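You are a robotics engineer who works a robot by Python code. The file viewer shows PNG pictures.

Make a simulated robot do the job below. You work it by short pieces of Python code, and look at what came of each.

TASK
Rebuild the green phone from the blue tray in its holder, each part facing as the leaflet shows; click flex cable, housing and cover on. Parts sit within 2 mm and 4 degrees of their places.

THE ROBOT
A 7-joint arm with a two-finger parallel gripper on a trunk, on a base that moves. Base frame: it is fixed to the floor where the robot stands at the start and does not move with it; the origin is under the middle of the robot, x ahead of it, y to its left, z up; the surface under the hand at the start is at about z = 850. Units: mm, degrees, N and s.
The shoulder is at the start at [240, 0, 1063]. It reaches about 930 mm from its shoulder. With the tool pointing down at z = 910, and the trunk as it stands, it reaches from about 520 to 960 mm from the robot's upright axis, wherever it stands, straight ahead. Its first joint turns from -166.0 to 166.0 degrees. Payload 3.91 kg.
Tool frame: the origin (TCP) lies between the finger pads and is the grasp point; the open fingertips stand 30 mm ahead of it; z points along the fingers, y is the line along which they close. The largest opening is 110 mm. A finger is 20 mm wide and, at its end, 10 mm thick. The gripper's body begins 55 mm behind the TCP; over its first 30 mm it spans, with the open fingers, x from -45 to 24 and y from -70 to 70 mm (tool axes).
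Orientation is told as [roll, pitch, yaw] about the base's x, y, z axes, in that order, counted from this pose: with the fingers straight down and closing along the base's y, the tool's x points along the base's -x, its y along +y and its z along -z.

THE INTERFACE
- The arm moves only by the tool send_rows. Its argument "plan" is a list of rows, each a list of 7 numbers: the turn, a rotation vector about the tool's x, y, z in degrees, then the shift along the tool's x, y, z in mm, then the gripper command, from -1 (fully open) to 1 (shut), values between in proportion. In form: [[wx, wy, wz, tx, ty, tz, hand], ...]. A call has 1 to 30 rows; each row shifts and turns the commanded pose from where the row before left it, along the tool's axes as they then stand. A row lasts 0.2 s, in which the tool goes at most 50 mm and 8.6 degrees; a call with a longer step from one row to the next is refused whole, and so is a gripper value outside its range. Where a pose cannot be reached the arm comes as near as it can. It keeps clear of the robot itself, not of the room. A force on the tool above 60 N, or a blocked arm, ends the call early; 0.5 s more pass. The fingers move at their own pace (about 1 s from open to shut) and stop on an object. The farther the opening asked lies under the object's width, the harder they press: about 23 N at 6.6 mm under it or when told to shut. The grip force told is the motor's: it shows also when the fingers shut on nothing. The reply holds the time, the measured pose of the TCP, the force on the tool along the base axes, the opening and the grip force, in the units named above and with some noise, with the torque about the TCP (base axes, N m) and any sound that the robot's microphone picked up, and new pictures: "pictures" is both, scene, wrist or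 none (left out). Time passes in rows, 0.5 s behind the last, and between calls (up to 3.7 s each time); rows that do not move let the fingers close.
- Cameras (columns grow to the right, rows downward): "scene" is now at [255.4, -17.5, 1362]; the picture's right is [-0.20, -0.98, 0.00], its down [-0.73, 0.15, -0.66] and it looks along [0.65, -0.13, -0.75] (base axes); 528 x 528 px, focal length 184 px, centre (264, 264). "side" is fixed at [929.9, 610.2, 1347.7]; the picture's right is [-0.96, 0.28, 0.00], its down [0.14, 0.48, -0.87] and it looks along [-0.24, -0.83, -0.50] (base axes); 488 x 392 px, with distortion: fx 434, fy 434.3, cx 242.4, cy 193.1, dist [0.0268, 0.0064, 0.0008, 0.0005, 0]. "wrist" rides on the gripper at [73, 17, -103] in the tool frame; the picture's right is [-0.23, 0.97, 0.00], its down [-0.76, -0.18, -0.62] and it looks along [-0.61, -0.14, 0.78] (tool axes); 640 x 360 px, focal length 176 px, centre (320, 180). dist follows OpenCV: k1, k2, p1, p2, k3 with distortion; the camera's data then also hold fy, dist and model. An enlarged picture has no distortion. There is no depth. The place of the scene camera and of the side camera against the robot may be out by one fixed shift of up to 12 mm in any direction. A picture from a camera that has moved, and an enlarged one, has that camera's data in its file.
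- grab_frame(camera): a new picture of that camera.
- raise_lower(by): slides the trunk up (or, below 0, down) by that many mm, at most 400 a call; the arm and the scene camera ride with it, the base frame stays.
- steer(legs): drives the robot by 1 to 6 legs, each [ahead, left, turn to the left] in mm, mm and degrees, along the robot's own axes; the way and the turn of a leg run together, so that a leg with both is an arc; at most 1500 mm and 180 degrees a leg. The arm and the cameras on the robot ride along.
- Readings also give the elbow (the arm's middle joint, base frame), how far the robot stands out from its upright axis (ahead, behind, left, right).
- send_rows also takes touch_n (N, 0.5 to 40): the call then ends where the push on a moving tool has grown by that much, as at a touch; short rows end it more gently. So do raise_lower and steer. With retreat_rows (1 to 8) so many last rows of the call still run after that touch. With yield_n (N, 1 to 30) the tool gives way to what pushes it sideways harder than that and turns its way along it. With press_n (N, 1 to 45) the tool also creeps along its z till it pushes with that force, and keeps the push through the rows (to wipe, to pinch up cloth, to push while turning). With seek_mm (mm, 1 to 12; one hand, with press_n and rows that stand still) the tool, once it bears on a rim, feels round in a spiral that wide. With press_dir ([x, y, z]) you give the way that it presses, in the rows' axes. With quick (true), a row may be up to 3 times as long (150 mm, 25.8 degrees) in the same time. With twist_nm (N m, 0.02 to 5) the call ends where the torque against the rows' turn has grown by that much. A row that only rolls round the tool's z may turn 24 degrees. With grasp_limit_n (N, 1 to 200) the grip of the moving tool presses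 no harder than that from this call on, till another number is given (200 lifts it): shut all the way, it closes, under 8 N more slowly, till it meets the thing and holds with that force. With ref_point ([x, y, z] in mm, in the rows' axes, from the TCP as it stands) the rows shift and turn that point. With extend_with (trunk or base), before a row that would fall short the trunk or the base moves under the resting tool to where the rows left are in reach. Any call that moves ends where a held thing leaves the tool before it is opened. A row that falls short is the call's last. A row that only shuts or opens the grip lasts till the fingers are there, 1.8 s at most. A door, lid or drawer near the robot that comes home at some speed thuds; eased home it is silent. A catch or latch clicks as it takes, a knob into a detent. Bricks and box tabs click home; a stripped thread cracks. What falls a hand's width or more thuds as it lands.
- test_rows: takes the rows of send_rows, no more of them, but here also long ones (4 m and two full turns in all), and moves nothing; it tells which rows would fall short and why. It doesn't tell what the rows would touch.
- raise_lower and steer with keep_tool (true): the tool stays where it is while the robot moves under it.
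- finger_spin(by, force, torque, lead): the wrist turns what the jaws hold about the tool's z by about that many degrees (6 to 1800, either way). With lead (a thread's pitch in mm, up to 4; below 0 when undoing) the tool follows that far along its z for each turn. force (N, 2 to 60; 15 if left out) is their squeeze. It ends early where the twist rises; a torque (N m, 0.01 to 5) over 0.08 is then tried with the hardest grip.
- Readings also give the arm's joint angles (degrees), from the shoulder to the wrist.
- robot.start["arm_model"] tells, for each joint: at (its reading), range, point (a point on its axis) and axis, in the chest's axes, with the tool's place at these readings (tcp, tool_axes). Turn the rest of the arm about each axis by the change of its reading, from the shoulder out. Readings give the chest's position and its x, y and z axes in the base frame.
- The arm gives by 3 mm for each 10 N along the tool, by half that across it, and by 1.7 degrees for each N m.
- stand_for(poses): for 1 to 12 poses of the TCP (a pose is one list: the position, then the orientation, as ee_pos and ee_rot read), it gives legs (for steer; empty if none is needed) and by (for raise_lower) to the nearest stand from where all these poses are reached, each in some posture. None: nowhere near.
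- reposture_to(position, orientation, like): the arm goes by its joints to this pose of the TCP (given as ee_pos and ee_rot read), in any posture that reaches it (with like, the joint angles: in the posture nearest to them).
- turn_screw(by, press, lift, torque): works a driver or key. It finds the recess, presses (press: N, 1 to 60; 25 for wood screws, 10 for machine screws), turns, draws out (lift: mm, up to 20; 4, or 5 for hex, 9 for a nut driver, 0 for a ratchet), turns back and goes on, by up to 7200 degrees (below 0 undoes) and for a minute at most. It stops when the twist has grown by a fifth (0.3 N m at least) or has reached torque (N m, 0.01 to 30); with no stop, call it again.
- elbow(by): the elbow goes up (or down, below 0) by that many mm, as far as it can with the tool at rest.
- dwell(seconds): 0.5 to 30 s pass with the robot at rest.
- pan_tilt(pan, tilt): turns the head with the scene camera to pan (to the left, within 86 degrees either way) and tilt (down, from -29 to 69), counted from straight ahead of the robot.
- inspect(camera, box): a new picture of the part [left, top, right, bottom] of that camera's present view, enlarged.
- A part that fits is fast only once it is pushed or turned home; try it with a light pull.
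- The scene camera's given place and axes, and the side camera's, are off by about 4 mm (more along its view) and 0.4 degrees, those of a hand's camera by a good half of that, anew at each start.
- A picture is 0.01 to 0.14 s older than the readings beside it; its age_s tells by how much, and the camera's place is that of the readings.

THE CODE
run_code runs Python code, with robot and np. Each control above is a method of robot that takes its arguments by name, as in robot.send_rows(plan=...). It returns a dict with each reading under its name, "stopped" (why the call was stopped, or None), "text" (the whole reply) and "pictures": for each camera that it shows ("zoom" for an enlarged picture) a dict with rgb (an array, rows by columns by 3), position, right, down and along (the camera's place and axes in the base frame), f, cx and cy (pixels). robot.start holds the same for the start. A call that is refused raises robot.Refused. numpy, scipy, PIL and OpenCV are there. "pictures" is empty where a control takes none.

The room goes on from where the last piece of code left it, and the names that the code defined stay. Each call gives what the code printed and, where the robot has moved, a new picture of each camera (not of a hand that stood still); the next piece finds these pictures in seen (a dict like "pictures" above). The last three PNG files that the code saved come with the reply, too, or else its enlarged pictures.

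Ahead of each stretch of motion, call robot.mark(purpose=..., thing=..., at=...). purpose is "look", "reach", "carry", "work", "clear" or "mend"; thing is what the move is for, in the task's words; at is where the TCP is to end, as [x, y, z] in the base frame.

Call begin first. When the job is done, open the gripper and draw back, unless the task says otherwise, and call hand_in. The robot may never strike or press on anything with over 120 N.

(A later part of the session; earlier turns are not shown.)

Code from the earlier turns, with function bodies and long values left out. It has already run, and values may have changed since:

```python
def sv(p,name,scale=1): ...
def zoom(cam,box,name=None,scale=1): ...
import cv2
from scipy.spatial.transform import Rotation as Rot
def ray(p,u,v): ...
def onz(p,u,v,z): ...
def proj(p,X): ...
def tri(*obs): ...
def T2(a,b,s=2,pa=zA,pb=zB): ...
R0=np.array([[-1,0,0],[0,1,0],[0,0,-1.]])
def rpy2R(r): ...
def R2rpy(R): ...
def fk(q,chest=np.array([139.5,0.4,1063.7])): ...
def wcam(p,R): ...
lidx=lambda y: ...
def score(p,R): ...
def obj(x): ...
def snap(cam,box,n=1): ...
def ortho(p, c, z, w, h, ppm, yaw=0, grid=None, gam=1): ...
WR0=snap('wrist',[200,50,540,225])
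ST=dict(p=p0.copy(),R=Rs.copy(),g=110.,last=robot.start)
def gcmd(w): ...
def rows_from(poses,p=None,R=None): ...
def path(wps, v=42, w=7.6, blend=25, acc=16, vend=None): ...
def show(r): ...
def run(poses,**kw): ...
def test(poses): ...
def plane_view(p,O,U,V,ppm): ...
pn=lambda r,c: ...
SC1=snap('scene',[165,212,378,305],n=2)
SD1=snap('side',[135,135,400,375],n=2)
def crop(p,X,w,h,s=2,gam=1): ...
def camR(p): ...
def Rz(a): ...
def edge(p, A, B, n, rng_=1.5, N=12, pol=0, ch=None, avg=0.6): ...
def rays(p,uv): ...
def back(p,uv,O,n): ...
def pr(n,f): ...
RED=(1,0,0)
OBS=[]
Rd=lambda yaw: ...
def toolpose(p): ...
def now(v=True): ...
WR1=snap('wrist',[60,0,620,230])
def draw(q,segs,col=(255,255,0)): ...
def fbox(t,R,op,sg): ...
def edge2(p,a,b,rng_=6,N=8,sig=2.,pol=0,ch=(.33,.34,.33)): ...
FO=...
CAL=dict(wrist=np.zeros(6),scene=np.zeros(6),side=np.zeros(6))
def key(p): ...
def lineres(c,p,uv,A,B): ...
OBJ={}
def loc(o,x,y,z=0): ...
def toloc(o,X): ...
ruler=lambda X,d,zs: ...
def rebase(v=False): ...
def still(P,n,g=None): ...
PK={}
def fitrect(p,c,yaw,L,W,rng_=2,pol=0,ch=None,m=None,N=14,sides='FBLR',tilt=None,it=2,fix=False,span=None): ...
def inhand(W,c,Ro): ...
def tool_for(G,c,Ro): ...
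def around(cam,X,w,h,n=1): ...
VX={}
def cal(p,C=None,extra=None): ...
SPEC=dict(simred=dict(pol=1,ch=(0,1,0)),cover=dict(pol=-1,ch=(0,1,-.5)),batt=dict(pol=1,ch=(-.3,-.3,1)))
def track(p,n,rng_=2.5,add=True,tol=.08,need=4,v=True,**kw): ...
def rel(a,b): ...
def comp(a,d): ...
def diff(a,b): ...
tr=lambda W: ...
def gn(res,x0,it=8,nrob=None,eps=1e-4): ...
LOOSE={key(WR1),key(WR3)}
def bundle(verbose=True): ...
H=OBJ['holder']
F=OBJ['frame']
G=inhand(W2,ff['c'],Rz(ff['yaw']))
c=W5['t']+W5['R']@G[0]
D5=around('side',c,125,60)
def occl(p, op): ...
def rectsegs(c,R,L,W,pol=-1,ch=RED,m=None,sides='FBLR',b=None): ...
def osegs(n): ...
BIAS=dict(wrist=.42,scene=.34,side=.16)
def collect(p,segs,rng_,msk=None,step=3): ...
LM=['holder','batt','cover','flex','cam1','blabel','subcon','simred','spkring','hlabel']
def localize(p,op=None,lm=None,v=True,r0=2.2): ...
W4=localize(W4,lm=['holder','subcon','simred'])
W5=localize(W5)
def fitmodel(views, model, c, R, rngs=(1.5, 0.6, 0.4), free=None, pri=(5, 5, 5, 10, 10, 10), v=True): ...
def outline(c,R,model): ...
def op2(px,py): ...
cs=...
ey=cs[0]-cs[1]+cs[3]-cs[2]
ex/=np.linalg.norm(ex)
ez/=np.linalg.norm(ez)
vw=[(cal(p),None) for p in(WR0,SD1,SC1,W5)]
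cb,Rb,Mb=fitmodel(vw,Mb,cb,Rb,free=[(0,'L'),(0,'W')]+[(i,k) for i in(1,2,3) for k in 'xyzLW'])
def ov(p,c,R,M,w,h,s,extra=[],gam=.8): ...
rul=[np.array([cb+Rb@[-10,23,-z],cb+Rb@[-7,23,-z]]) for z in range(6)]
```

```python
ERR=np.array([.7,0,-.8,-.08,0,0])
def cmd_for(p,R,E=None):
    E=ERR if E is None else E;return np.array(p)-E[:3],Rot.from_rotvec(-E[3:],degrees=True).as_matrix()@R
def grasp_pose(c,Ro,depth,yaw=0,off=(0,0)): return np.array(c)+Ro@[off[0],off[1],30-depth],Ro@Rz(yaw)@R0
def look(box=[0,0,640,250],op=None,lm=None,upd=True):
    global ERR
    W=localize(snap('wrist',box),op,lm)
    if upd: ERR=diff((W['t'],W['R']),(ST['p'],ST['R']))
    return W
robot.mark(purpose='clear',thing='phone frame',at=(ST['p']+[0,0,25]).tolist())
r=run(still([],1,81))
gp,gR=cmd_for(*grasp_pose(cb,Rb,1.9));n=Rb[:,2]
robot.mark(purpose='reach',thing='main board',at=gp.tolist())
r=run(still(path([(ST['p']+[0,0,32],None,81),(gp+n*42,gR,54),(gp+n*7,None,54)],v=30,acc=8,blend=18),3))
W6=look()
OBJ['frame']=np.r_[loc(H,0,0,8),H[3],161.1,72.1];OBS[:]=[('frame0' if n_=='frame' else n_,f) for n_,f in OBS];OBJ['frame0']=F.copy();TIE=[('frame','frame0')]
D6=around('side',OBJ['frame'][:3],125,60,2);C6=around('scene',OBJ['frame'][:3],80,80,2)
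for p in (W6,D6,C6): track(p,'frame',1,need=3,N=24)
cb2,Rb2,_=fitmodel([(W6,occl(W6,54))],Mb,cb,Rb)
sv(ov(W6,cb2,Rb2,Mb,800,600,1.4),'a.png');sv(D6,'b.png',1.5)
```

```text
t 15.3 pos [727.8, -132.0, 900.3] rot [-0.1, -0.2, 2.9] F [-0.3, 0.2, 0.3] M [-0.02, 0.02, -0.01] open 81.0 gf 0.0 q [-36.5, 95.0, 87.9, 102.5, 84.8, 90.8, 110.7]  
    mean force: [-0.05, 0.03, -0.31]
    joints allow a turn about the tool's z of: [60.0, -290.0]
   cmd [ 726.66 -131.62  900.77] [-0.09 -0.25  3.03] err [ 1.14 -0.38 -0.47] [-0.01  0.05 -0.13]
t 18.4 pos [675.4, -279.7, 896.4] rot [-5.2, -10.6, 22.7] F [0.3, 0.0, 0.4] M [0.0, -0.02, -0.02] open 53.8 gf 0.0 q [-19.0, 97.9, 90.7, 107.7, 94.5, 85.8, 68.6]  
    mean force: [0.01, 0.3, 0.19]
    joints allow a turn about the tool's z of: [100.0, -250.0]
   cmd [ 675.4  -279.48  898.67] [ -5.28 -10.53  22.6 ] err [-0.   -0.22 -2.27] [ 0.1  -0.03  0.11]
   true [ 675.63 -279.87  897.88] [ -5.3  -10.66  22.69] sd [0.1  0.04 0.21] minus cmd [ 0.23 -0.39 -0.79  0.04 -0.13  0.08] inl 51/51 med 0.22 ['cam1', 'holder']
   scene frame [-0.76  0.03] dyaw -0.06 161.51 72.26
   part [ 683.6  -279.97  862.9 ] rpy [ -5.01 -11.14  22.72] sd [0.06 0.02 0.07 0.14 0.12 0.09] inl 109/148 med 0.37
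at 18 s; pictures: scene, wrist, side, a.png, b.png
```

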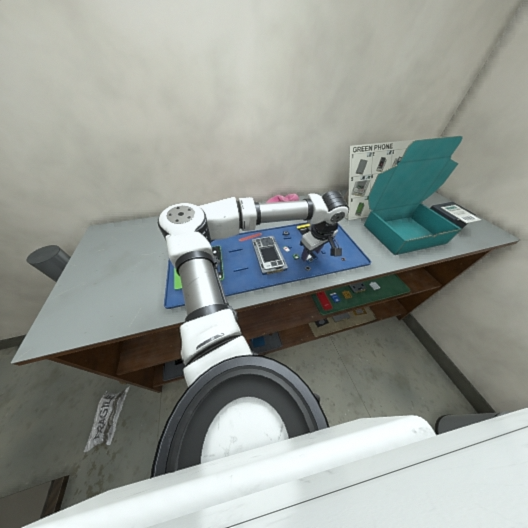

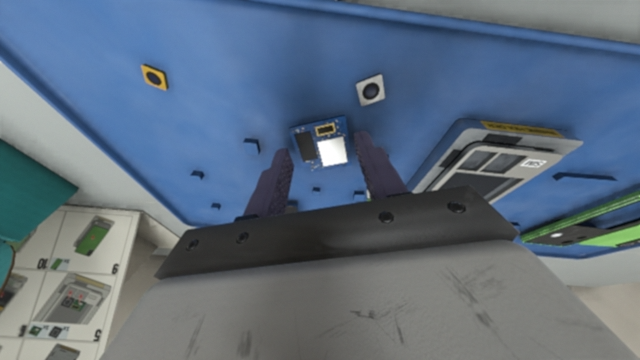

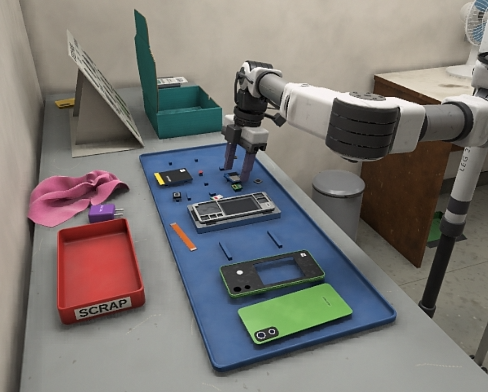

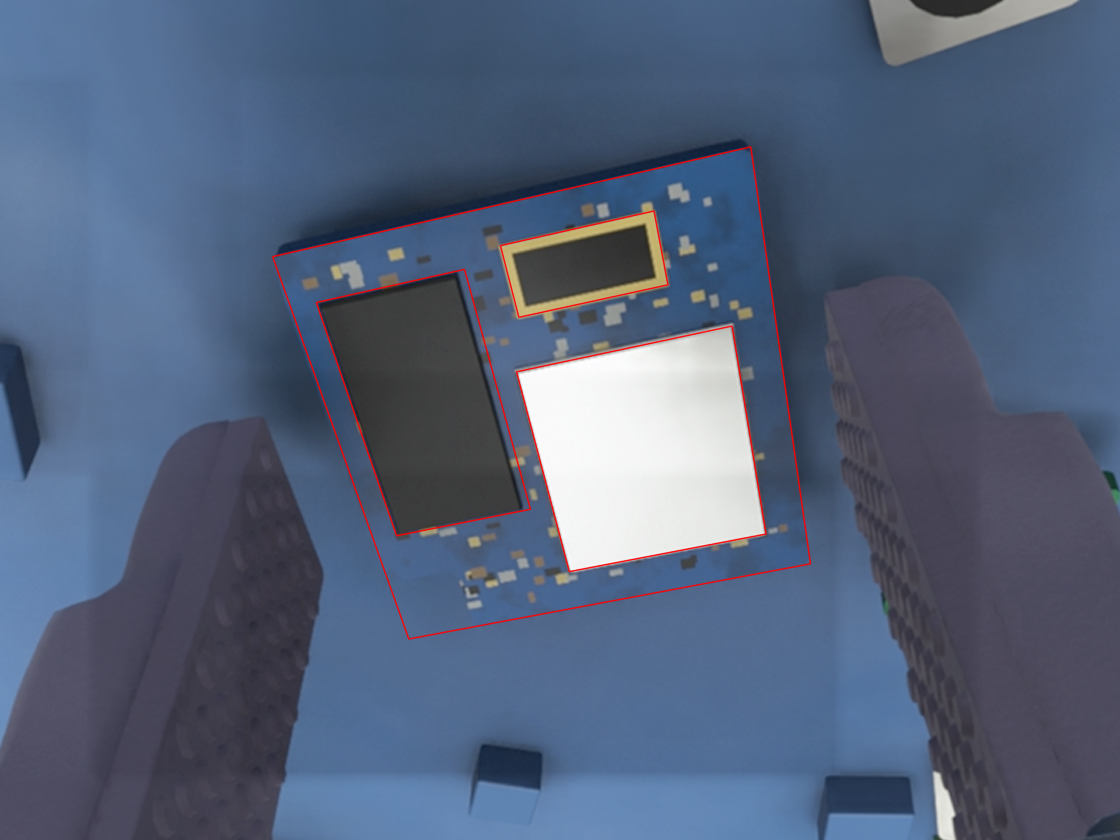

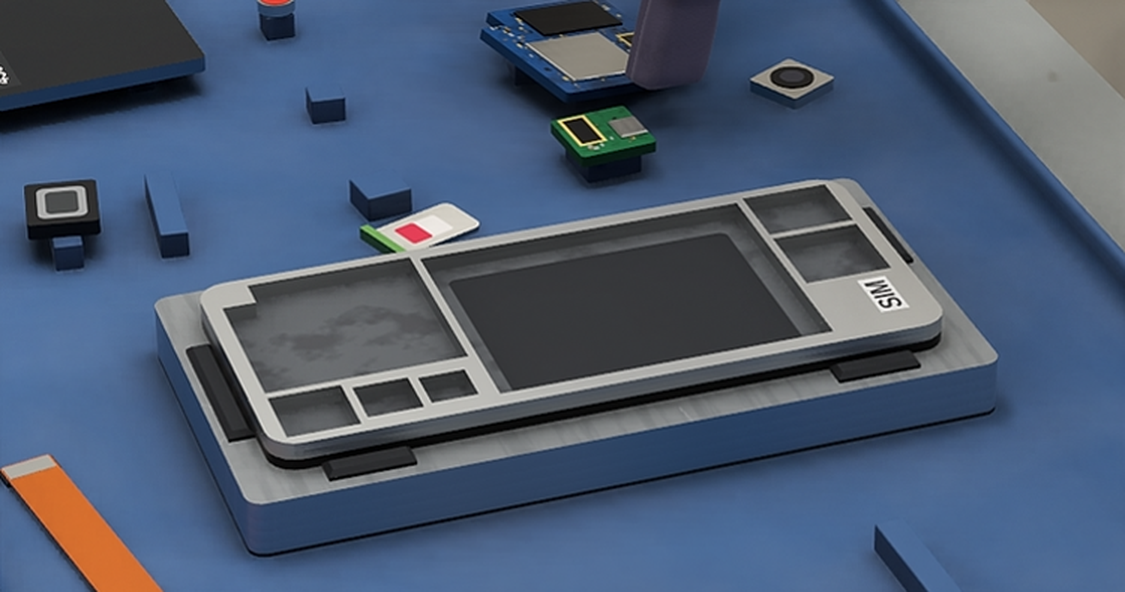

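```python
import re
OBJ['frame'][2]-=.8
for p in (W6,D6,C6): track(p,'frame',1.3,need=3,N=24,**(dict(span=dict(L=(-70,-10),R=(-70,-10)),sides='BLR') if p is W6 else {}))
for p in (W6,SD1,SC1): track(p,'cam2',2)
track(W6,'cam1');track(W6,'holder',1.5,need=3,span=dict(L=(-80,-10),R=(-80,-10)),sides='BLR',N=24)
track(W5,'cam1');track(W5,'subcon');track(W5,'holder',1,need=3,sides='BLR',span=dict(L=(-78,-20),R=(-83,-74),B=(-38,10)))
class AllLoose:
    def __contains__(s,k): return True
src_vs=dict(rest=[.55,.55,.6,.1,.1,.1])
def bundle(verbose=True):
    names=list(dict.fromkeys(n for n,_ in OBS));views={}
    for _,f in OBS: views[key(f['p'])]=f['p']
    for o in FO: views[key(o[0])]=o[0];views[key(o[2])]=o[2]
    wk=[k for k in views if k[0]=='wrist'];init=np.concatenate([OBJ[n] for n in names])
    x0=np.r_[CAL['wrist'],CAL['scene'],CAL['side'],0.7,0,np.concatenate([VX.get(k,np.zeros(6)) for k in wk]),init,0,0,0];o0=20+6*len(wk)
    vs=np.concatenate([[2,2,5,.3,.3,.3] if k in LOOSE else [.55,.55,.6,.1,.1,.1] for k in wk])
    def res(x,split=False):
        C=dict(wrist=x[:6],scene=x[6:12],side=x[12:18]);e,dw=x[18:20];bias=dict(zip(('wrist','scene','side'),x[-3:]));ob=lambda n:x[o0+6*names.index(n):][:6]
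        cams={k:cal(v,C,x[20+6*wk.index(k):26+6*wk.index(k)] if k in wk else None) for k,v in views.items()};o=[]
        for (n,f),kk in zip(OBS,keys):
            v=ob(n);cs,sn=np.cos(np.radians(v[3])),np.sin(np.radians(v[3]));ex=np.array([cs,sn,0]);ey=np.array([-sn,cs,0]);oo=[]
            for s_,uv in f['obs'].items():
                if len(uv)==0: continue
                nv,ev,h={'F':(ex,ey,v[4]),'B':(-ex,-ey,v[4]),'L':(ey,-ex,v[5]),'R':(-ey,ex,v[5])}[s_];A=v[:3]+nv*h/2
                oo.append((lineres(cams[kk],f['p'],uv,A,A+ev*20)-bias[kk[0]]*f.get('b',0 if n=='batt' else 1))/.6)
            o.append(np.concatenate(oo))
        for p,uv,pw,op,sg,kind in FO:
            cw=cams[key(pw)];y=sg*(op/2+e);w=10+dw
            A,B={'tipin':((w,y,29.9),(-w,y,29.9)),'tipnear':((w-.15,y,29.85),(w-.15,y+sg*5,29.85)),'nearin':((w,y,30),(w,y,0))}[kind]
            o.append(lineres(cams[key(p)],p,uv,cw['t']+cw['R']@A,cw['t']+cw['R']@B)/(3 if p['cam']=='wrist' else 1.5))
        if split: return o
        pri=np.r_[x[:6]/[2,2,2,.25,.25,.25],x[6:18]/([8,8,8,.4,.4,.4]*2),(e-.4)/.5,dw/.3,x[20:o0]/vs,x[-3:]/.5,(x[o0:-3]-init)/10,np.concatenate([(ob(a)-ob(b))[4:]/.01 for a,b in TIE if a in names and b in names]+[[0]])]
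        return np.r_[np.concatenate(o),pri]
    keys=[key(f['p']) for _,f in OBS]
    x,sd_=gn(res,x0,6,len(np.concatenate(res(x0,True))))
    CAL.update(wrist=x[:6],scene=x[6:12],side=x[12:18]);BIAS.update(zip(('wrist','scene','side'),x[-3:]))
    for i,k in enumerate(wk): VX[k]=x[20+6*i:26+6*i]
    for i,n in enumerate(names): OBJ[n]=x[o0+6*i:][:6]
    if verbose:
        print('wrist',x[:6],'+-',sd_[:6]);print('scene',x[6:12]);print('side',x[12:18]);print('pad',x[18:20],'bias',x[-3:],'views\n',x[20:o0].reshape(-1,6))
        for i,n in enumerate(names): print('%-8s'%n,OBJ[n])
        print('rms',np.round([np.sqrt(np.mean(v**2)) for v in res(x,True)],1))
bundle();H=OBJ['holder'];F=OBJ['frame'];W6=cal(W6)
vw=[(cal(p),None) for p in(WR0,SD1,SC1,W5)]+[(W6,occl(W6,54))]
Mb=Mb[:3]+[dict(x=-15.8,y=6,z=.05,L=5,W=12.5,pol=1)]
cb,Rb,Mb=fitmodel(vw,Mb,cb,Rb,free=[(0,'L'),(0,'W')]+[(i,k) for i in(1,2,3) for k in 'xyzLW'])
for m in Mb: print({k:round(float(m[k]),2) for k in 'xyzLW'})
cb2,Rb2,_=fitmodel([(W6,occl(W6,54))],Mb,cb,Rb)
# pocket depths and the SIM slot
def wall(p,o,x,y0,y1,ppm=40,zt=1.,zb=-9.,gam=.7):
    im=plane_view(p,loc(o,x,y0,zt),loc(o,x,y1,0)-loc(o,x,y0,0),np.array([0,0,zb-zt]),ppm);im=(255*(im/255.)**gam).astype(np.uint8)
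    for z in range(int(np.ceil(zb)),int(zt)+1): r_=int((zt-z)*ppm);cv2.line(im,(0,r_),(25,r_),(255,255,0),1);cv2.putText(im,str(z),(28,r_+4),0,.45,(255,255,0),1)
    for y in range(int(np.ceil(y1)),int(y0)+1): c_=int((y0-y)*ppm);cv2.line(im,(c_,0),(c_,12),(255,255,0),1);(y%2==0) and cv2.putText(im,str(y),(c_-8,26),0,.45,(255,0,0),1)
    return im
W5=cal(W5);F5=np.r_[W5['t']+W5['R']@G[0],H[3]]
ims=[wall(cal(WR1),OBJ['frame0'],76.42,35,0,zb=-6),wall(cal(WR1),OBJ['frame0'],57.42,35,0,zb=-5),wall(cal(WR1),OBJ['frame0'],42.42,35,0,zb=-5),wall(cal(WR1),OBJ['frame0'],26.95,35,0,zb=-5),wall(W6,F,-80.5,37,2)]
sv(np.vstack([i[:,:1399] for i in ims]),'a.png')
```

```text
wrist frame [ 0.02 -0.18] dyaw 0.02 161.10 72.41
   side frame [0.35 0.18] dyaw -0.02 161.18 72.23
   scene frame [ 0.02 -0.16] dyaw -0.06 161.78 72.39
   wrist cam2 [-0.7  -0.06] dyaw -0.25 12.43 12.40
   scene cam2 [-0.5 -0. ] dyaw 0.31 12.95 12.66
   wrist cam1 [0.01 0.01] dyaw 0.02 16.44 16.43
   wrist cam1 [ 0.   -0.01] dyaw 0.03 16.40 16.45
   wrist subcon [0.   0.02] dyaw -0.00 7.70 15.20
   wrist holder [-0.06 -0.01] dyaw -0.01 178.09 92.10
wrist [-1.59 -2.23  1.76 -0.02  0.08  0.02] +- [0.36 0.22 0.31 0.06 0.06 0.09]
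scene [-3.75  1.45 -1.25 -0.11  0.35  0.08]
side [-1.94  7.76 -3.81 -0.21  0.1  -0.  ]
pad [0.84 0.  ] bias [0.39 0.33 0.14] views
 [[-0.1  -0.34 -0.05 -0.01  0.02 -0.02]
 [ 0.34  0.12 -0.72 -0.07 -0.08 -0.03]
 [ 0.01 -0.02 -0.12  0.09  0.   -0.02]
 [-0.09 -1.02  1.53 -0.22 -0.01 -0.13]
 [-0.37  0.42 -0.69  0.02  0.02  0.09]
 [ 0.46 -0.02  0.89 -0.06 -0.   -0.04]]
holder   [ 727.39 -131.71  868.23    3.23  178.28   92.1 ]
frame0   [726.15 -15.4  868.22   5.25 161.31  72.18]
batt     [ 826.07 -322.82  865.15    7.2    79.62   62.12]
cover    [713.5  171.92 862.42   6.24 162.7   73.1 ]
flex     [843.41 -80.99 856.   -75.83 103.23  12.12]
cam1     [ 632.65 -255.72  857.5    31.22   16.29   16.32]
blabel   [ 799.42 -345.39  865.27    7.26   11.1    11.08]
subcon   [ 697.3  -231.81  864.09    8.21    7.58   15.04]
simred   [ 747.81 -206.93  855.73   22.99    6.12    8.95]
spkring  [ 831.47 -230.21  865.2    -6.12   12.02   14.93]
hlabel   [649.07  52.89 867.42   1.25   8.06   8.07]
frame    [ 727.64 -131.94  875.17    3.19  161.31   72.18]
cam2     [ 649.23 -401.97  858.29  -16.6    12.21   12.19]
rms [0.3 0.2 0.2 0.2 0.1 0.1 0.5 0.3 0.3 0.2 0.2 0.1 0.4 0.2 0.1 0.1 0.1 0.4 0.1 0.1 0.1 0.1 0.1 0.1 0.1 0.2 0.2 0.2 0.1 0.2 0.1 0.1 0.3 0.1 0.1 0.1 0.1
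 0.1 0.3 0.1 0.4 0.1 0.1 0.1 0.2 0.3 0.3 0.1 0.1 0.1 0.2 0.1 0.2 0.1 0.2 0.1 0.  0.1 0.2 0.1 0.  0.  0.1 0.2 0.2]
   part [ 683.3  -280.51  863.09] rpy [ -5.33 -10.57  22.65] sd [0.01 0.02 0.02 0.06 0.05 0.05] inl 585/593 med 0.23
{'x': 0.0, 'y': 0.0, 'z': 0.0, 'L': 46.94, 'W': 46.42}
{'x': 5.56, 'y': 8.0, 'z': 0.68, 'L': 24.92, 'W': 21.57}
{'x': -15.81, 'y': 6.02, 'z': 0.07, 'L': 7.54, 'W': 15.02}
{'x': -15.8, 'y': 6.01, 'z': 0.08, 'L': 5.65, 'W': 13.09}
   part [ 683.3  -280.51  863.05] rpy [ -5.17 -10.56  22.65] sd [0.06 0.01 0.07 0.14 0.11 0.06] inl 144/145 med 0.12
at 18 s; pictures: a.png
```

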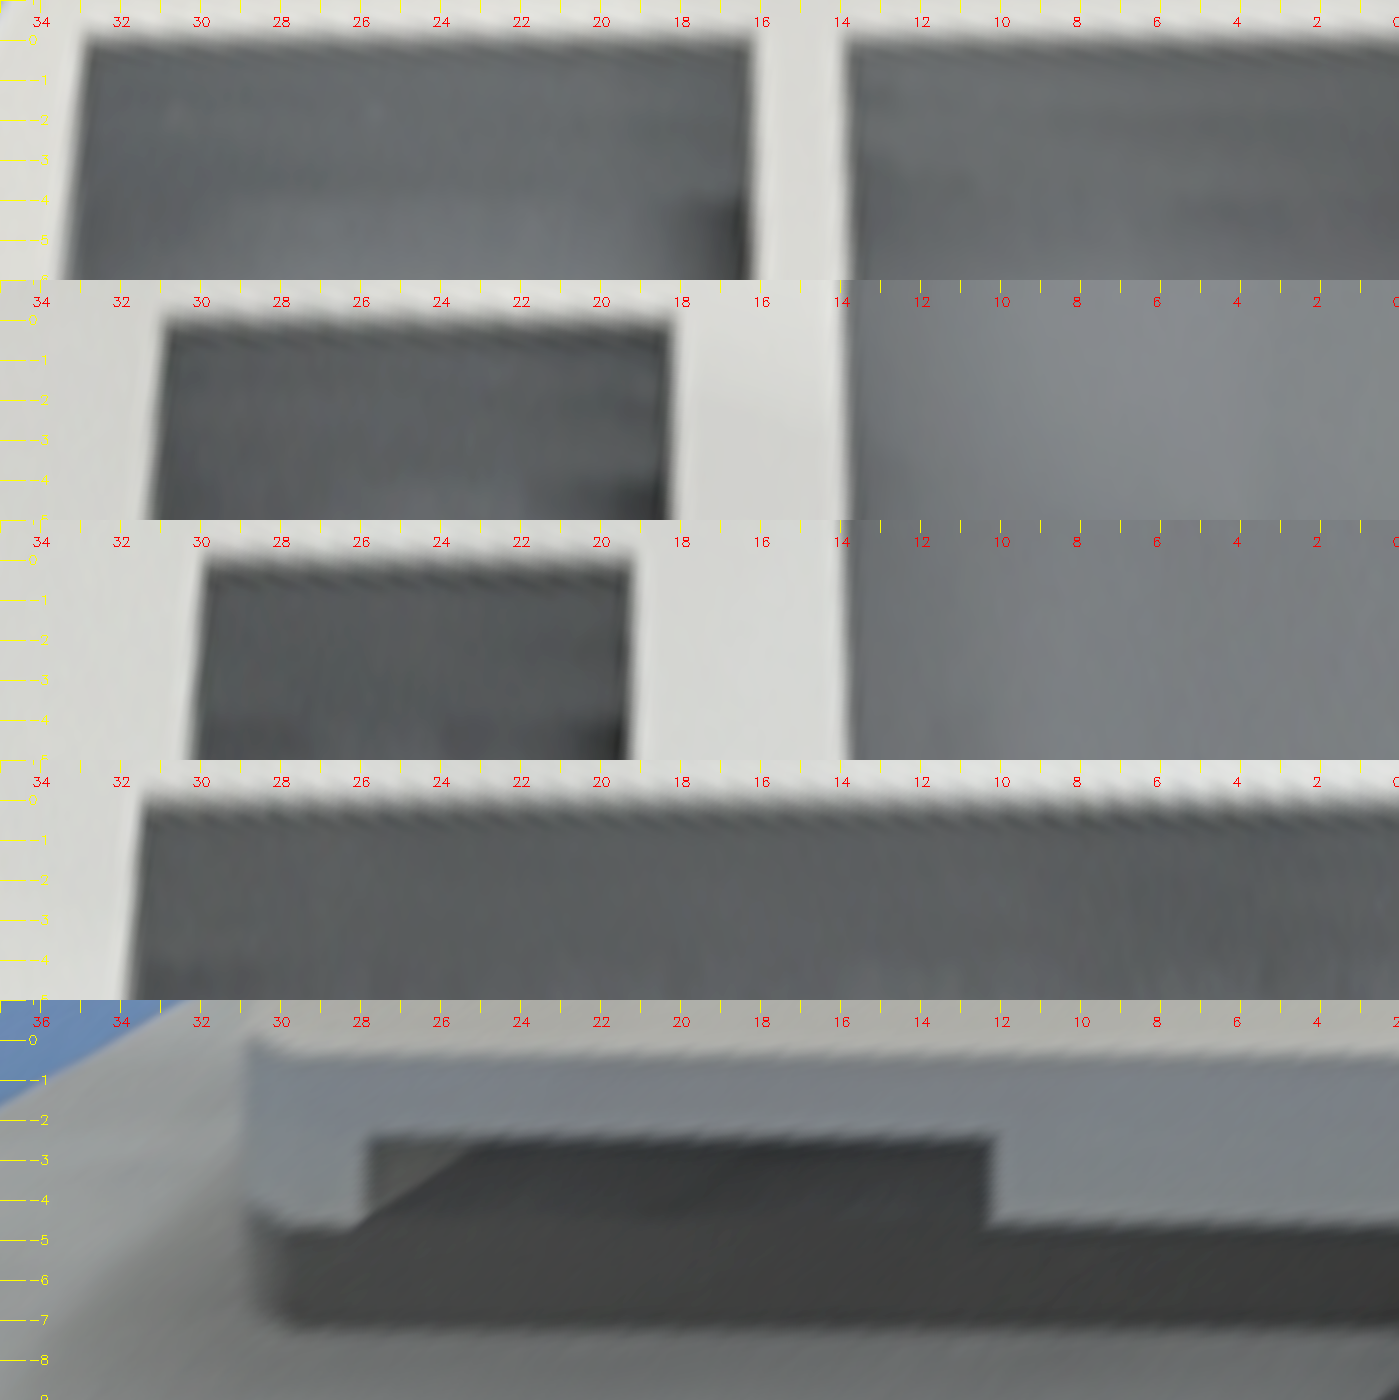

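```python
for n_,v_ in PK.items():
    f=fitrect(cal(WR1),loc(OBJ['frame0'],*v_[:2]),OBJ['frame0'][3],v_[2],v_[3],.8,1,None,m=9 if n_=='board' else None);PK[n_]=np.r_[toloc(OBJ['frame0'],f['c'])[:2],f['L']+.16,f['W']+.16];print(n_,PK[n_])
def setpockets():
    for n_,v_ in PK.items(): OBJ['p_'+n_]=np.r_[loc(OBJ['frame'],*v_[:2]),OBJ['frame'][3],v_[2:]];SPEC['p_'+n_]=dict(pol=1,ch=None,m=9 if n_=='board' else None)
setpockets();LM+=['frame','cam2']+['p_'+n_ for n_ in PK]
ERR=diff((W6['t'],W6['R']),(ST['p'],ST['R']));print(ERR)
gp,gR=cmd_for(*grasp_pose(cb,Rb,1.75))
r=run(still(still(path([(gp,gR,None)],v=3,acc=2),2),1,0),grasp_limit_n=9)
W7=look()
cb2,Rb2,_=fitmodel([(W7,occl(W7,46))],Mb,cb,Rb)
G=inhand(W7,cb2,Rb2);print(G[0],Rot.from_matrix(R0@G[1]).as_euler('xyz',degrees=True))
sv(ov(W7,cb2,Rb2,Mb,800,600,1.4),'a.png');sv(crop(around('side',cb,80,60),cb,300,200,4,.7),'b.png')
```

```text
cam1 [68.13 24.55 16.94 16.93]
cam2 [51.09 24.54 12.91 12.92]
motor [37.06 24.54 10.93 10.92]
board [52.84 -9.5  47.5  47.02]
batt [-13.03   0.03  80.1   63.07]
sub [-65.85  -1.49  21.53  22.01]
spk [-65.85 -23.77  21.54  18.51]
[ 0.35 -0.79 -1.25 -0.   -0.09  0.06]
t 20.5 pos [676.0, -278.1, 890.4] rot [-5.2, -10.6, 22.7] F [0.2, -0.7, 0.2] M [0.0, 0.01, 0.0] open 45.5 gf 8.3 q [-19.0, 97.5, 91.4, 107.6, 95.1, 85.3, 68.7]  
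    mean force: [0.11, -0.04, -0.11]
    joints allow a turn about the tool's z of: [100.0, -250.0]
   cmd [ 677.18 -279.29  891.98] [ -5.29 -10.49  22.58] err [-1.18  1.19 -1.58] [ 0.12 -0.07  0.13]
   true [ 677.13 -279.5   890.77] [ -5.28 -10.6   22.66] sd [0.04 0.03 0.04] minus cmd [-0.05 -0.21 -1.21  0.05 -0.1   0.08] inl 125/125 med 0.12 ['cam1', 'cam2', 'frame', 'holder', 'p_spk', 'p_sub']
   part [ 682.89 -279.87  863.08] rpy [ -4.85 -10.61  22.66] sd [0.1  0.02 0.12 0.19 0.13 0.08] inl 120/121 med 0.16
[ 0.01  0.05 28.28] [ 0.43 -0.01 -0.  ]
at 21 s; pictures: scene, wrist, side, a.png, b.png
```

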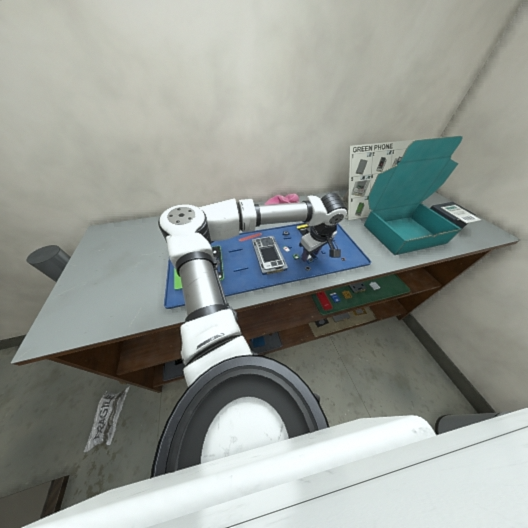

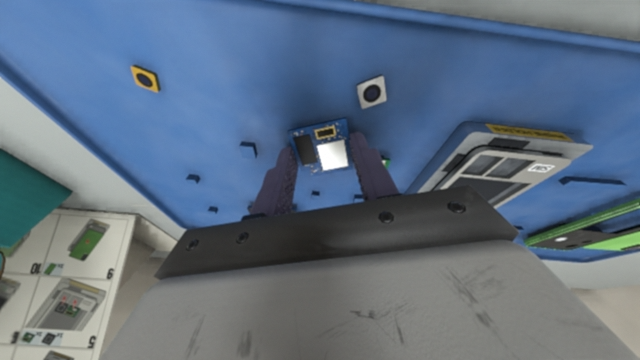

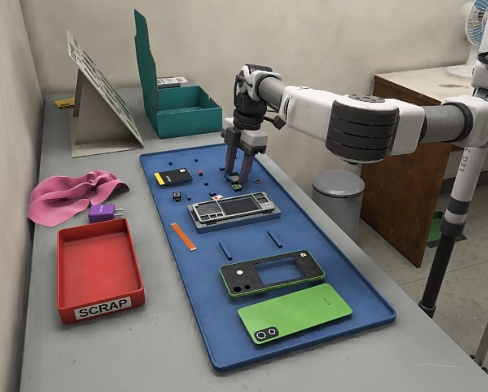

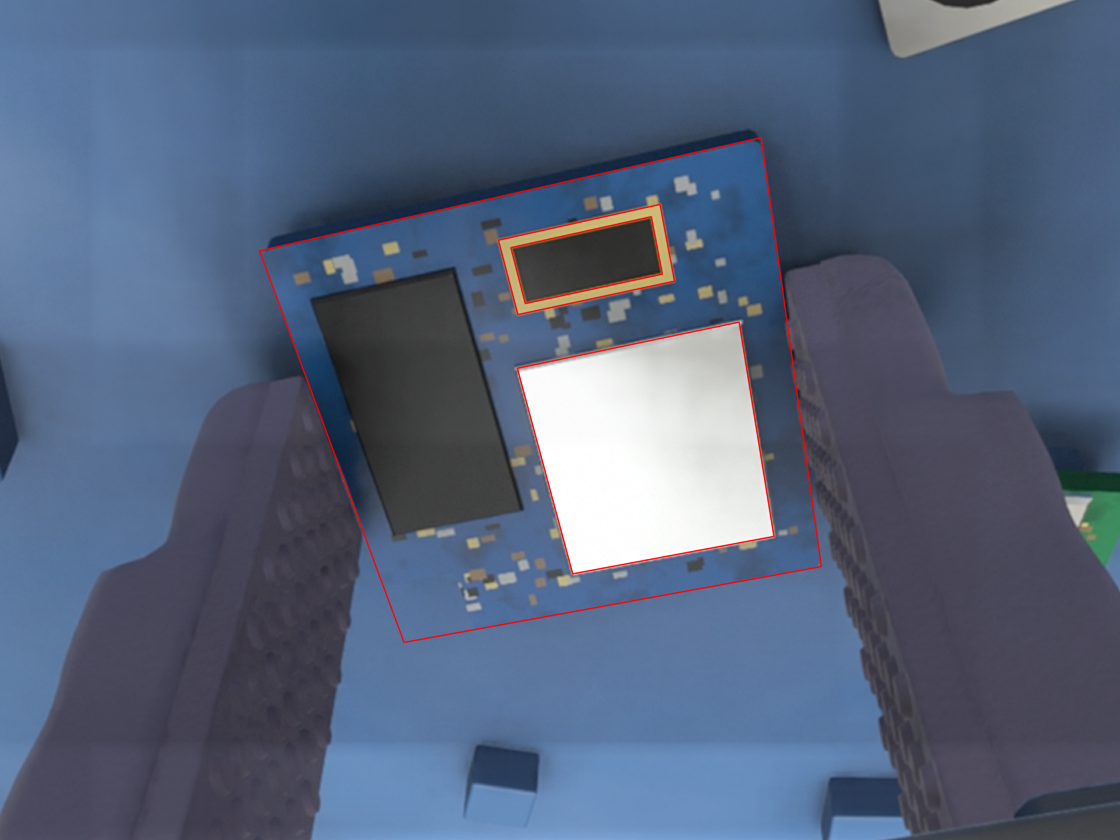

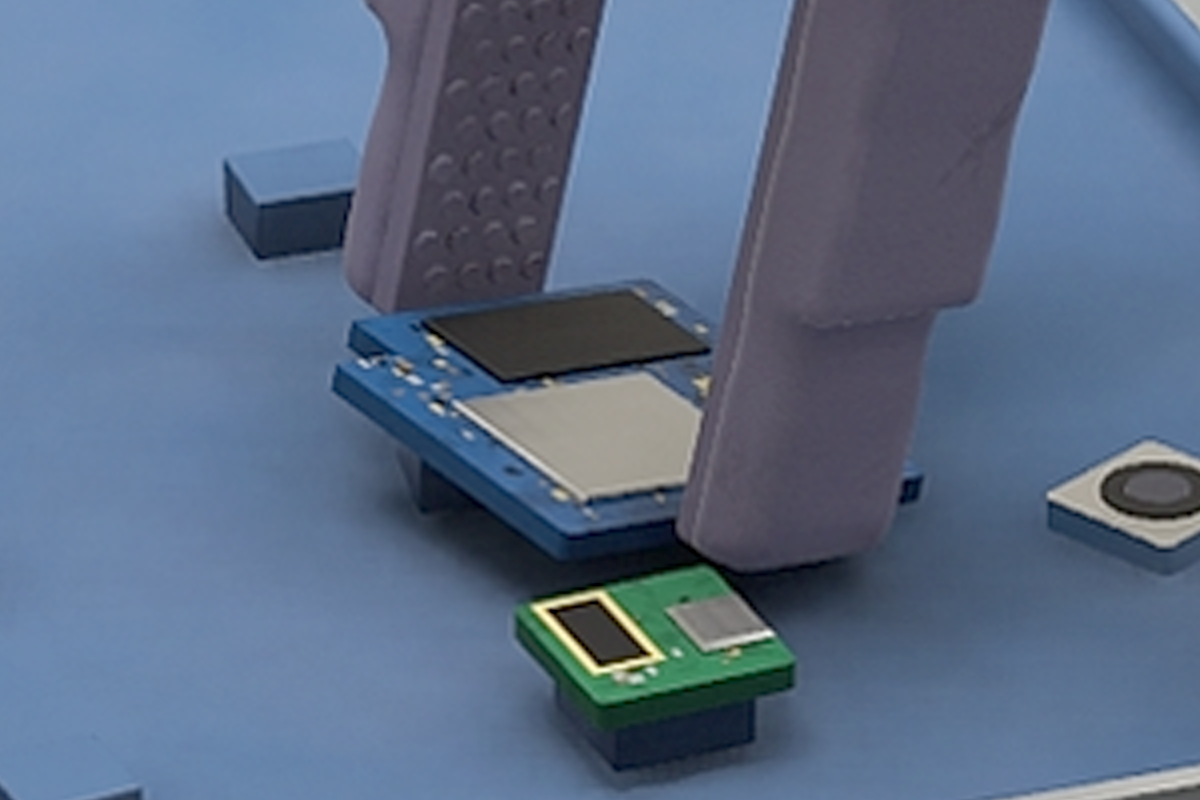

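```python
def pk(n,dz=0): o=OBJ['p_'+n];return np.array(o[:3])+[0,0,dz],Rz(o[3])
def relpk(n,c,R):
    o=OBJ['p_'+n];e=Rot.from_matrix(Rz(o[3]).T@R).as_euler('xyz',degrees=True);print('   vs pocket',toloc(o,c),e);return toloc(o,c),e
G=(G[0],R0.copy())
EH=np.array([.6,-.2,-1.3,-.05,0,0])
tp,tR=cmd_for(*tool_for(G,*pk('board',2.8+2)),EH)
robot.mark(purpose='carry',thing='main board',at=(tp-[0,0,3]).tolist())
r=run(still(path([(ST['p']+[0,0,40],None,None),(tp+[0,0,22],tR,None),(tp,None,None)],v=26,acc=7,blend=18),4))
W8=look()
c,R_,_=fitmodel([(W8,occl(W8,46))],Mb,W8['t']+W8['R']@G[0],W8['R']@G[1]);print(inhand(W8,c,R_)[0]);relpk('board',c,R_)
sv(ov(W8,c,R_,Mb,800,600,1.4),'a.png');sv(crop(around('side',c,80,60),c,300,200,4,.7),'b.png')
```

```text
t 24.2 pos [781.0, -137.9, 908.7] rot [0.4, -0.1, 3.2] F [0.5, 0.2, -0.4] M [-0.06, -0.01, 0.0] open 45.7 gf 8.1 q [-30.5, 95.8, 88.6, 89.6, 84.4, 91.7, 117.5]  
    mean force: [0.07, -0.27, 0.02]
    joints allow a turn about the tool's z of: [50.0, -300.0]
   cmd [ 780.33 -138.33  909.55] [ 0.05 -0.    3.19] err [ 0.67  0.43 -0.85] [ 0.35 -0.08  0.01]
   true [ 781.33 -139.31  908.79] [ 0.39 -0.1   3.33] sd [0.02 0.01 0.02] minus cmd [ 0.99 -0.98 -0.75  0.34 -0.08  0.15] inl 335/335 med 0.20 ['batt', 'blabel', 'flex', 'frame', 'holder', 'p_batt', 'p_board', 'p_cam2', 'p_motor', 'simred', 'spkring', 'subcon']
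   part [ 781.44 -139.07  880.43] rpy [ 0.81 -0.37  3.37] sd [0.08 0.01 0.14 0.23 0.15 0.06] inl 109/118 med 0.23
[-0.07  0.04 28.36]
   vs pocket [ 0.48 -0.61  5.26] [ 0.81 -0.37  0.18]
at 24 s; pictures: scene, wrist, side, a.png, b.png
```

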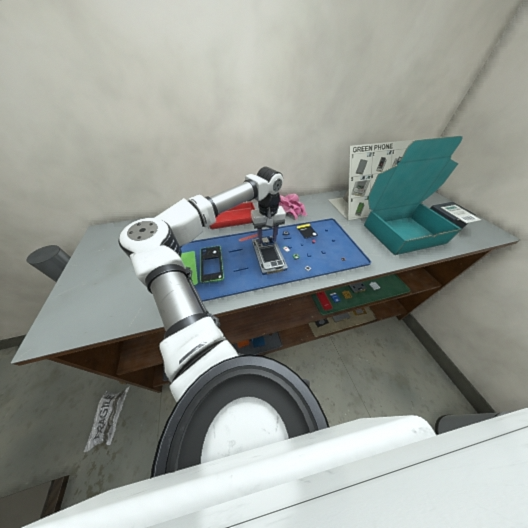

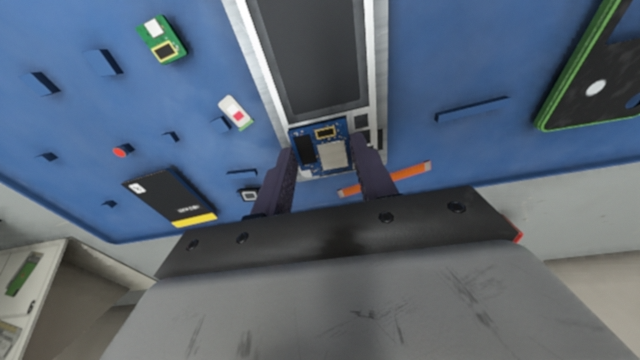

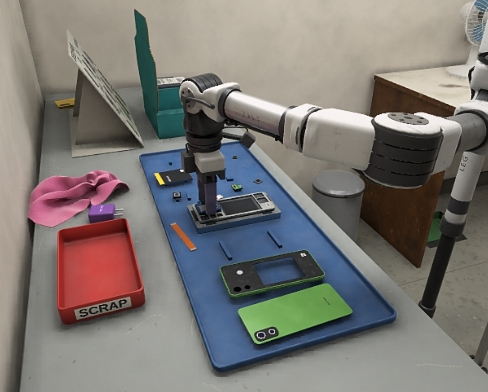

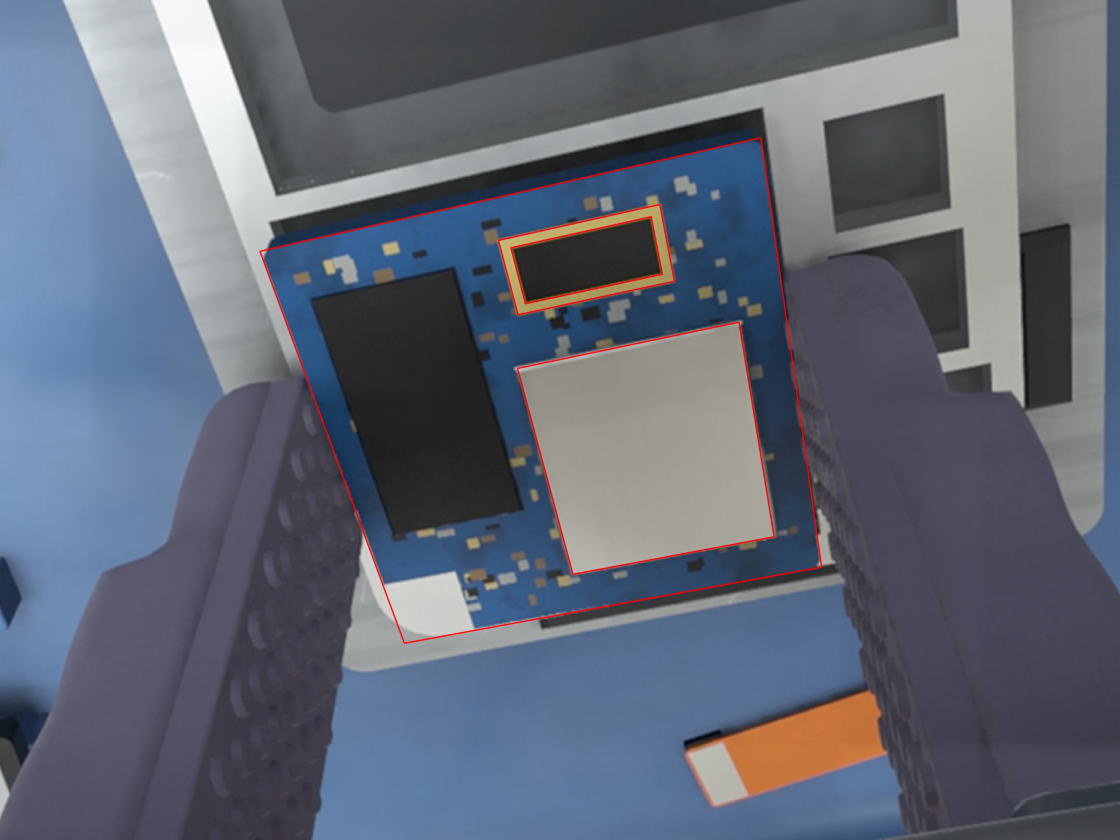

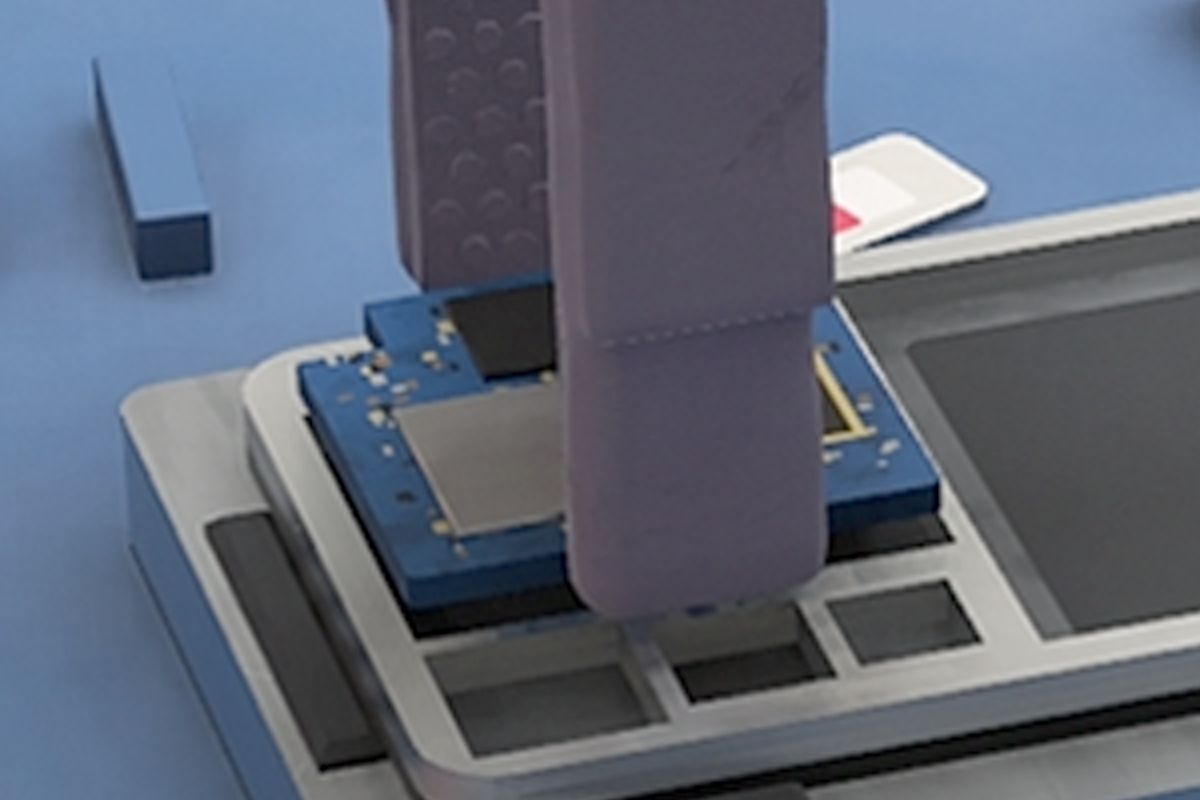

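```python
def nudge(d,rot=(0,0,0),n=3,frame=None,v=1.5,**kw):
    Q=Rz(OBJ['frame'][3]) if frame is None else frame
    R=Rot.from_rotvec(Q@np.array(rot,float),degrees=True).as_matrix()@ST['R']
    tip=ST['p']+ST['R']@[0,0,30]+Q@np.array(d,float)
    return run(still(path([(tip-R@[0,0,30],R,None)],v=v,w=1.5,acc=max(2,v/2)),n),**kw)
def chk(n,M,op,pri=(.5,.5,.3,.5,.5,.5),pics=True):
    W=look();c,R_,_=fitmodel([(W,occl(W,op))],M,W['t']+W['R']@G[0],W['R']@G[1],pri=pri,rngs=(1,.5,.4));print('   in hand',inhand(W,c,R_)[0]);d,e=relpk(n,c,R_)
    if pics: sv(np.hstack([ov(W,c,R_,M,600,500,1.3),crop(around('side',c,80,60),c,200,162.5,4,.7)['rgb']]),'a.png')
    return W,d,e
nudge([-.5,.55,-2.0],[0,0,-.12])
W9,d,e=chk('board',Mb,46)
```

```text
t 25.5 pos [779.9, -137.6, 907.3] rot [0.4, 0.0, 3.3] F [0.0, -0.7, -0.3] M [0.02, 0.0, -0.02] open 45.7 gf 8.5 q [-30.7, 95.7, 88.7, 89.9, 84.5, 91.6, 117.4]  
    mean force: [-0.06, -0.06, -0.08]
    joints allow a turn about the tool's z of: [50.0, -300.0]
   cmd [ 779.8  -137.81  907.55] [ 0.05 -0.    3.07] err [ 0.1   0.21 -0.25] [0.35 0.02 0.23]
   true [ 780.61 -138.15  907.3 ] [ 0.39 -0.1   3.34] sd [0.02 0.01 0.02] minus cmd [ 0.81 -0.34 -0.24  0.35 -0.08  0.27] inl 334/335 med 0.21 ['batt', 'blabel', 'flex', 'frame', 'holder', 'p_batt', 'p_board', 'p_cam2', 'p_motor', 'simred', 'spkring', 'subcon']
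   part [ 780.65 -137.91  878.97] rpy [0.84 0.04 3.35] sd [0.06 0.01 0.13 0.18 0.11 0.06] inl 122/127 med 0.19
   in hand [-0.    0.04 28.34]
   vs pocket [-0.24  0.59  3.8 ] [0.84 0.04 0.16]
at 26 s; pictures: scene, wrist, side, a.png
```

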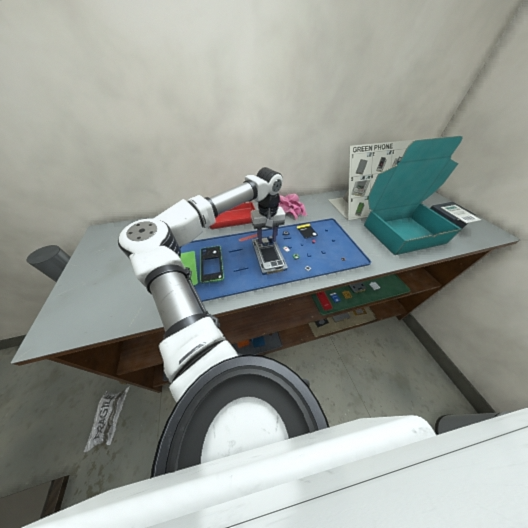

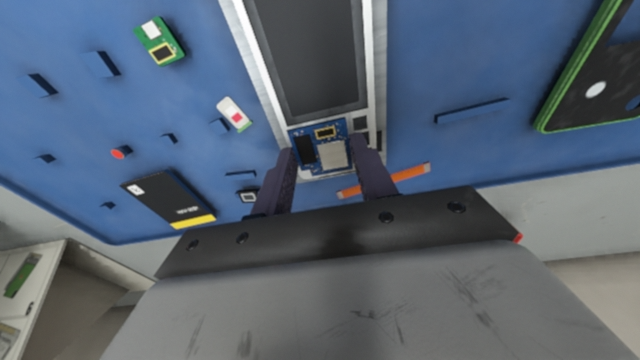

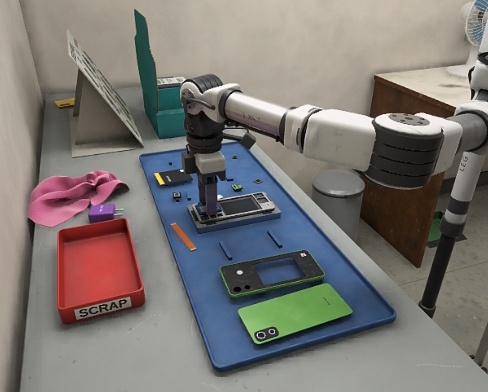

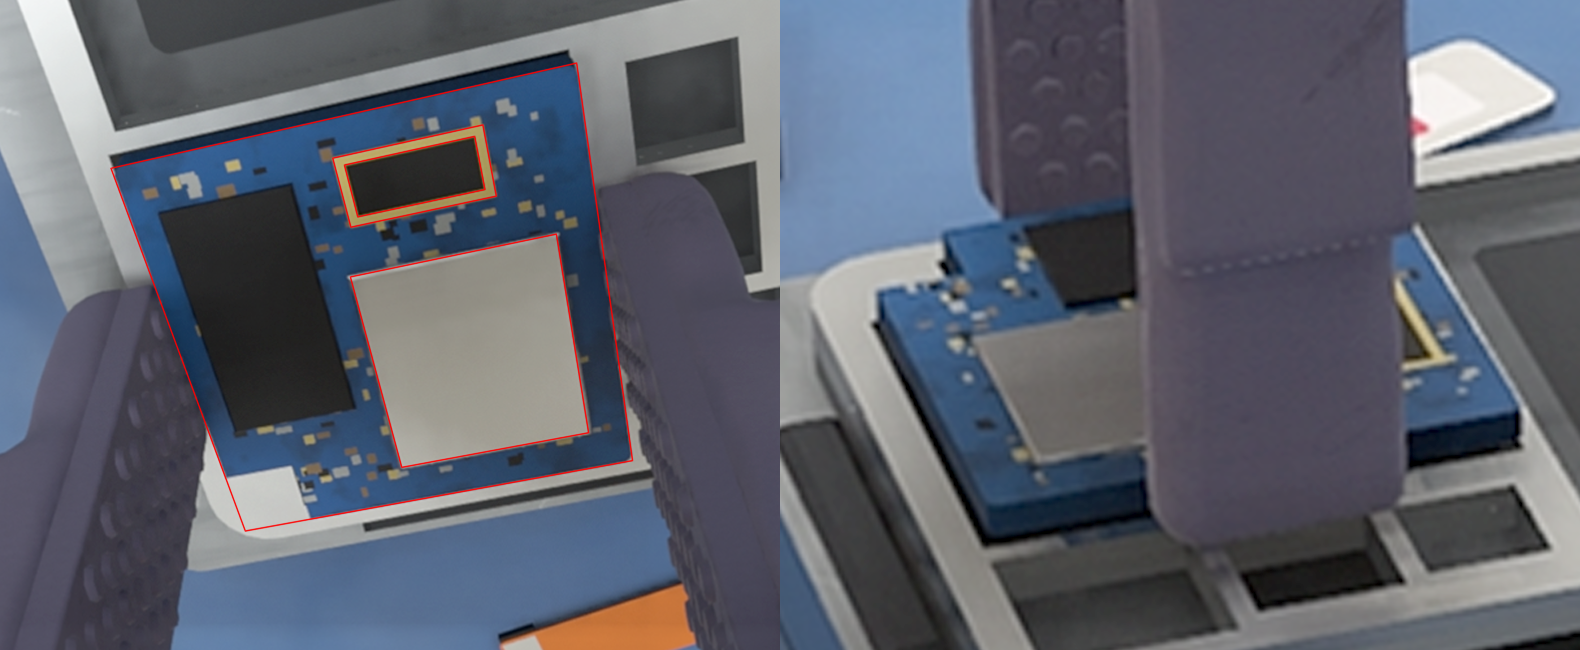

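```python
nudge([.22,-.58,-.7])
W9,d,e=chk('board',Mb,46)
```

```text
t 26.6 pos [780.6, -138.1, 905.3] rot [0.4, 0.0, 3.3] F [0.4, 0.1, 0.2] M [0.0, 0.0, 0.0] open 45.7 gf 8.6 q [-30.6, 95.7, 88.8, 89.9, 84.6, 91.5, 117.3]  
    mean force: [0.12, -0.22, -0.24]
    joints allow a turn about the tool's z of: [50.0, -300.0]
   cmd [ 780.06 -138.38  906.85] [ 0.05 -0.    3.07] err [ 0.54  0.28 -1.55] [0.35 0.02 0.23]
   true [ 780.42 -139.16  906.26] [ 0.39 -0.1   3.33] sd [0.02 0.01 0.02] minus cmd [ 0.36 -0.78 -0.58  0.34 -0.07  0.27] inl 323/330 med 0.26 ['batt', 'blabel', 'flex', 'frame', 'holder', 'p_batt', 'p_board', 'p_cam2', 'p_motor', 'simred', 'spkring', 'subcon']
   part [ 780.45 -138.92  877.93] rpy [0.85 0.04 3.34] sd [0.07 0.01 0.13 0.18 0.11 0.06] inl 121/127 med 0.20
   in hand [-0.    0.04 28.34]
   vs pocket [-0.49 -0.41  2.76] [0.85 0.04 0.15]
at 27 s; pictures: scene, wrist, side, a.png
```

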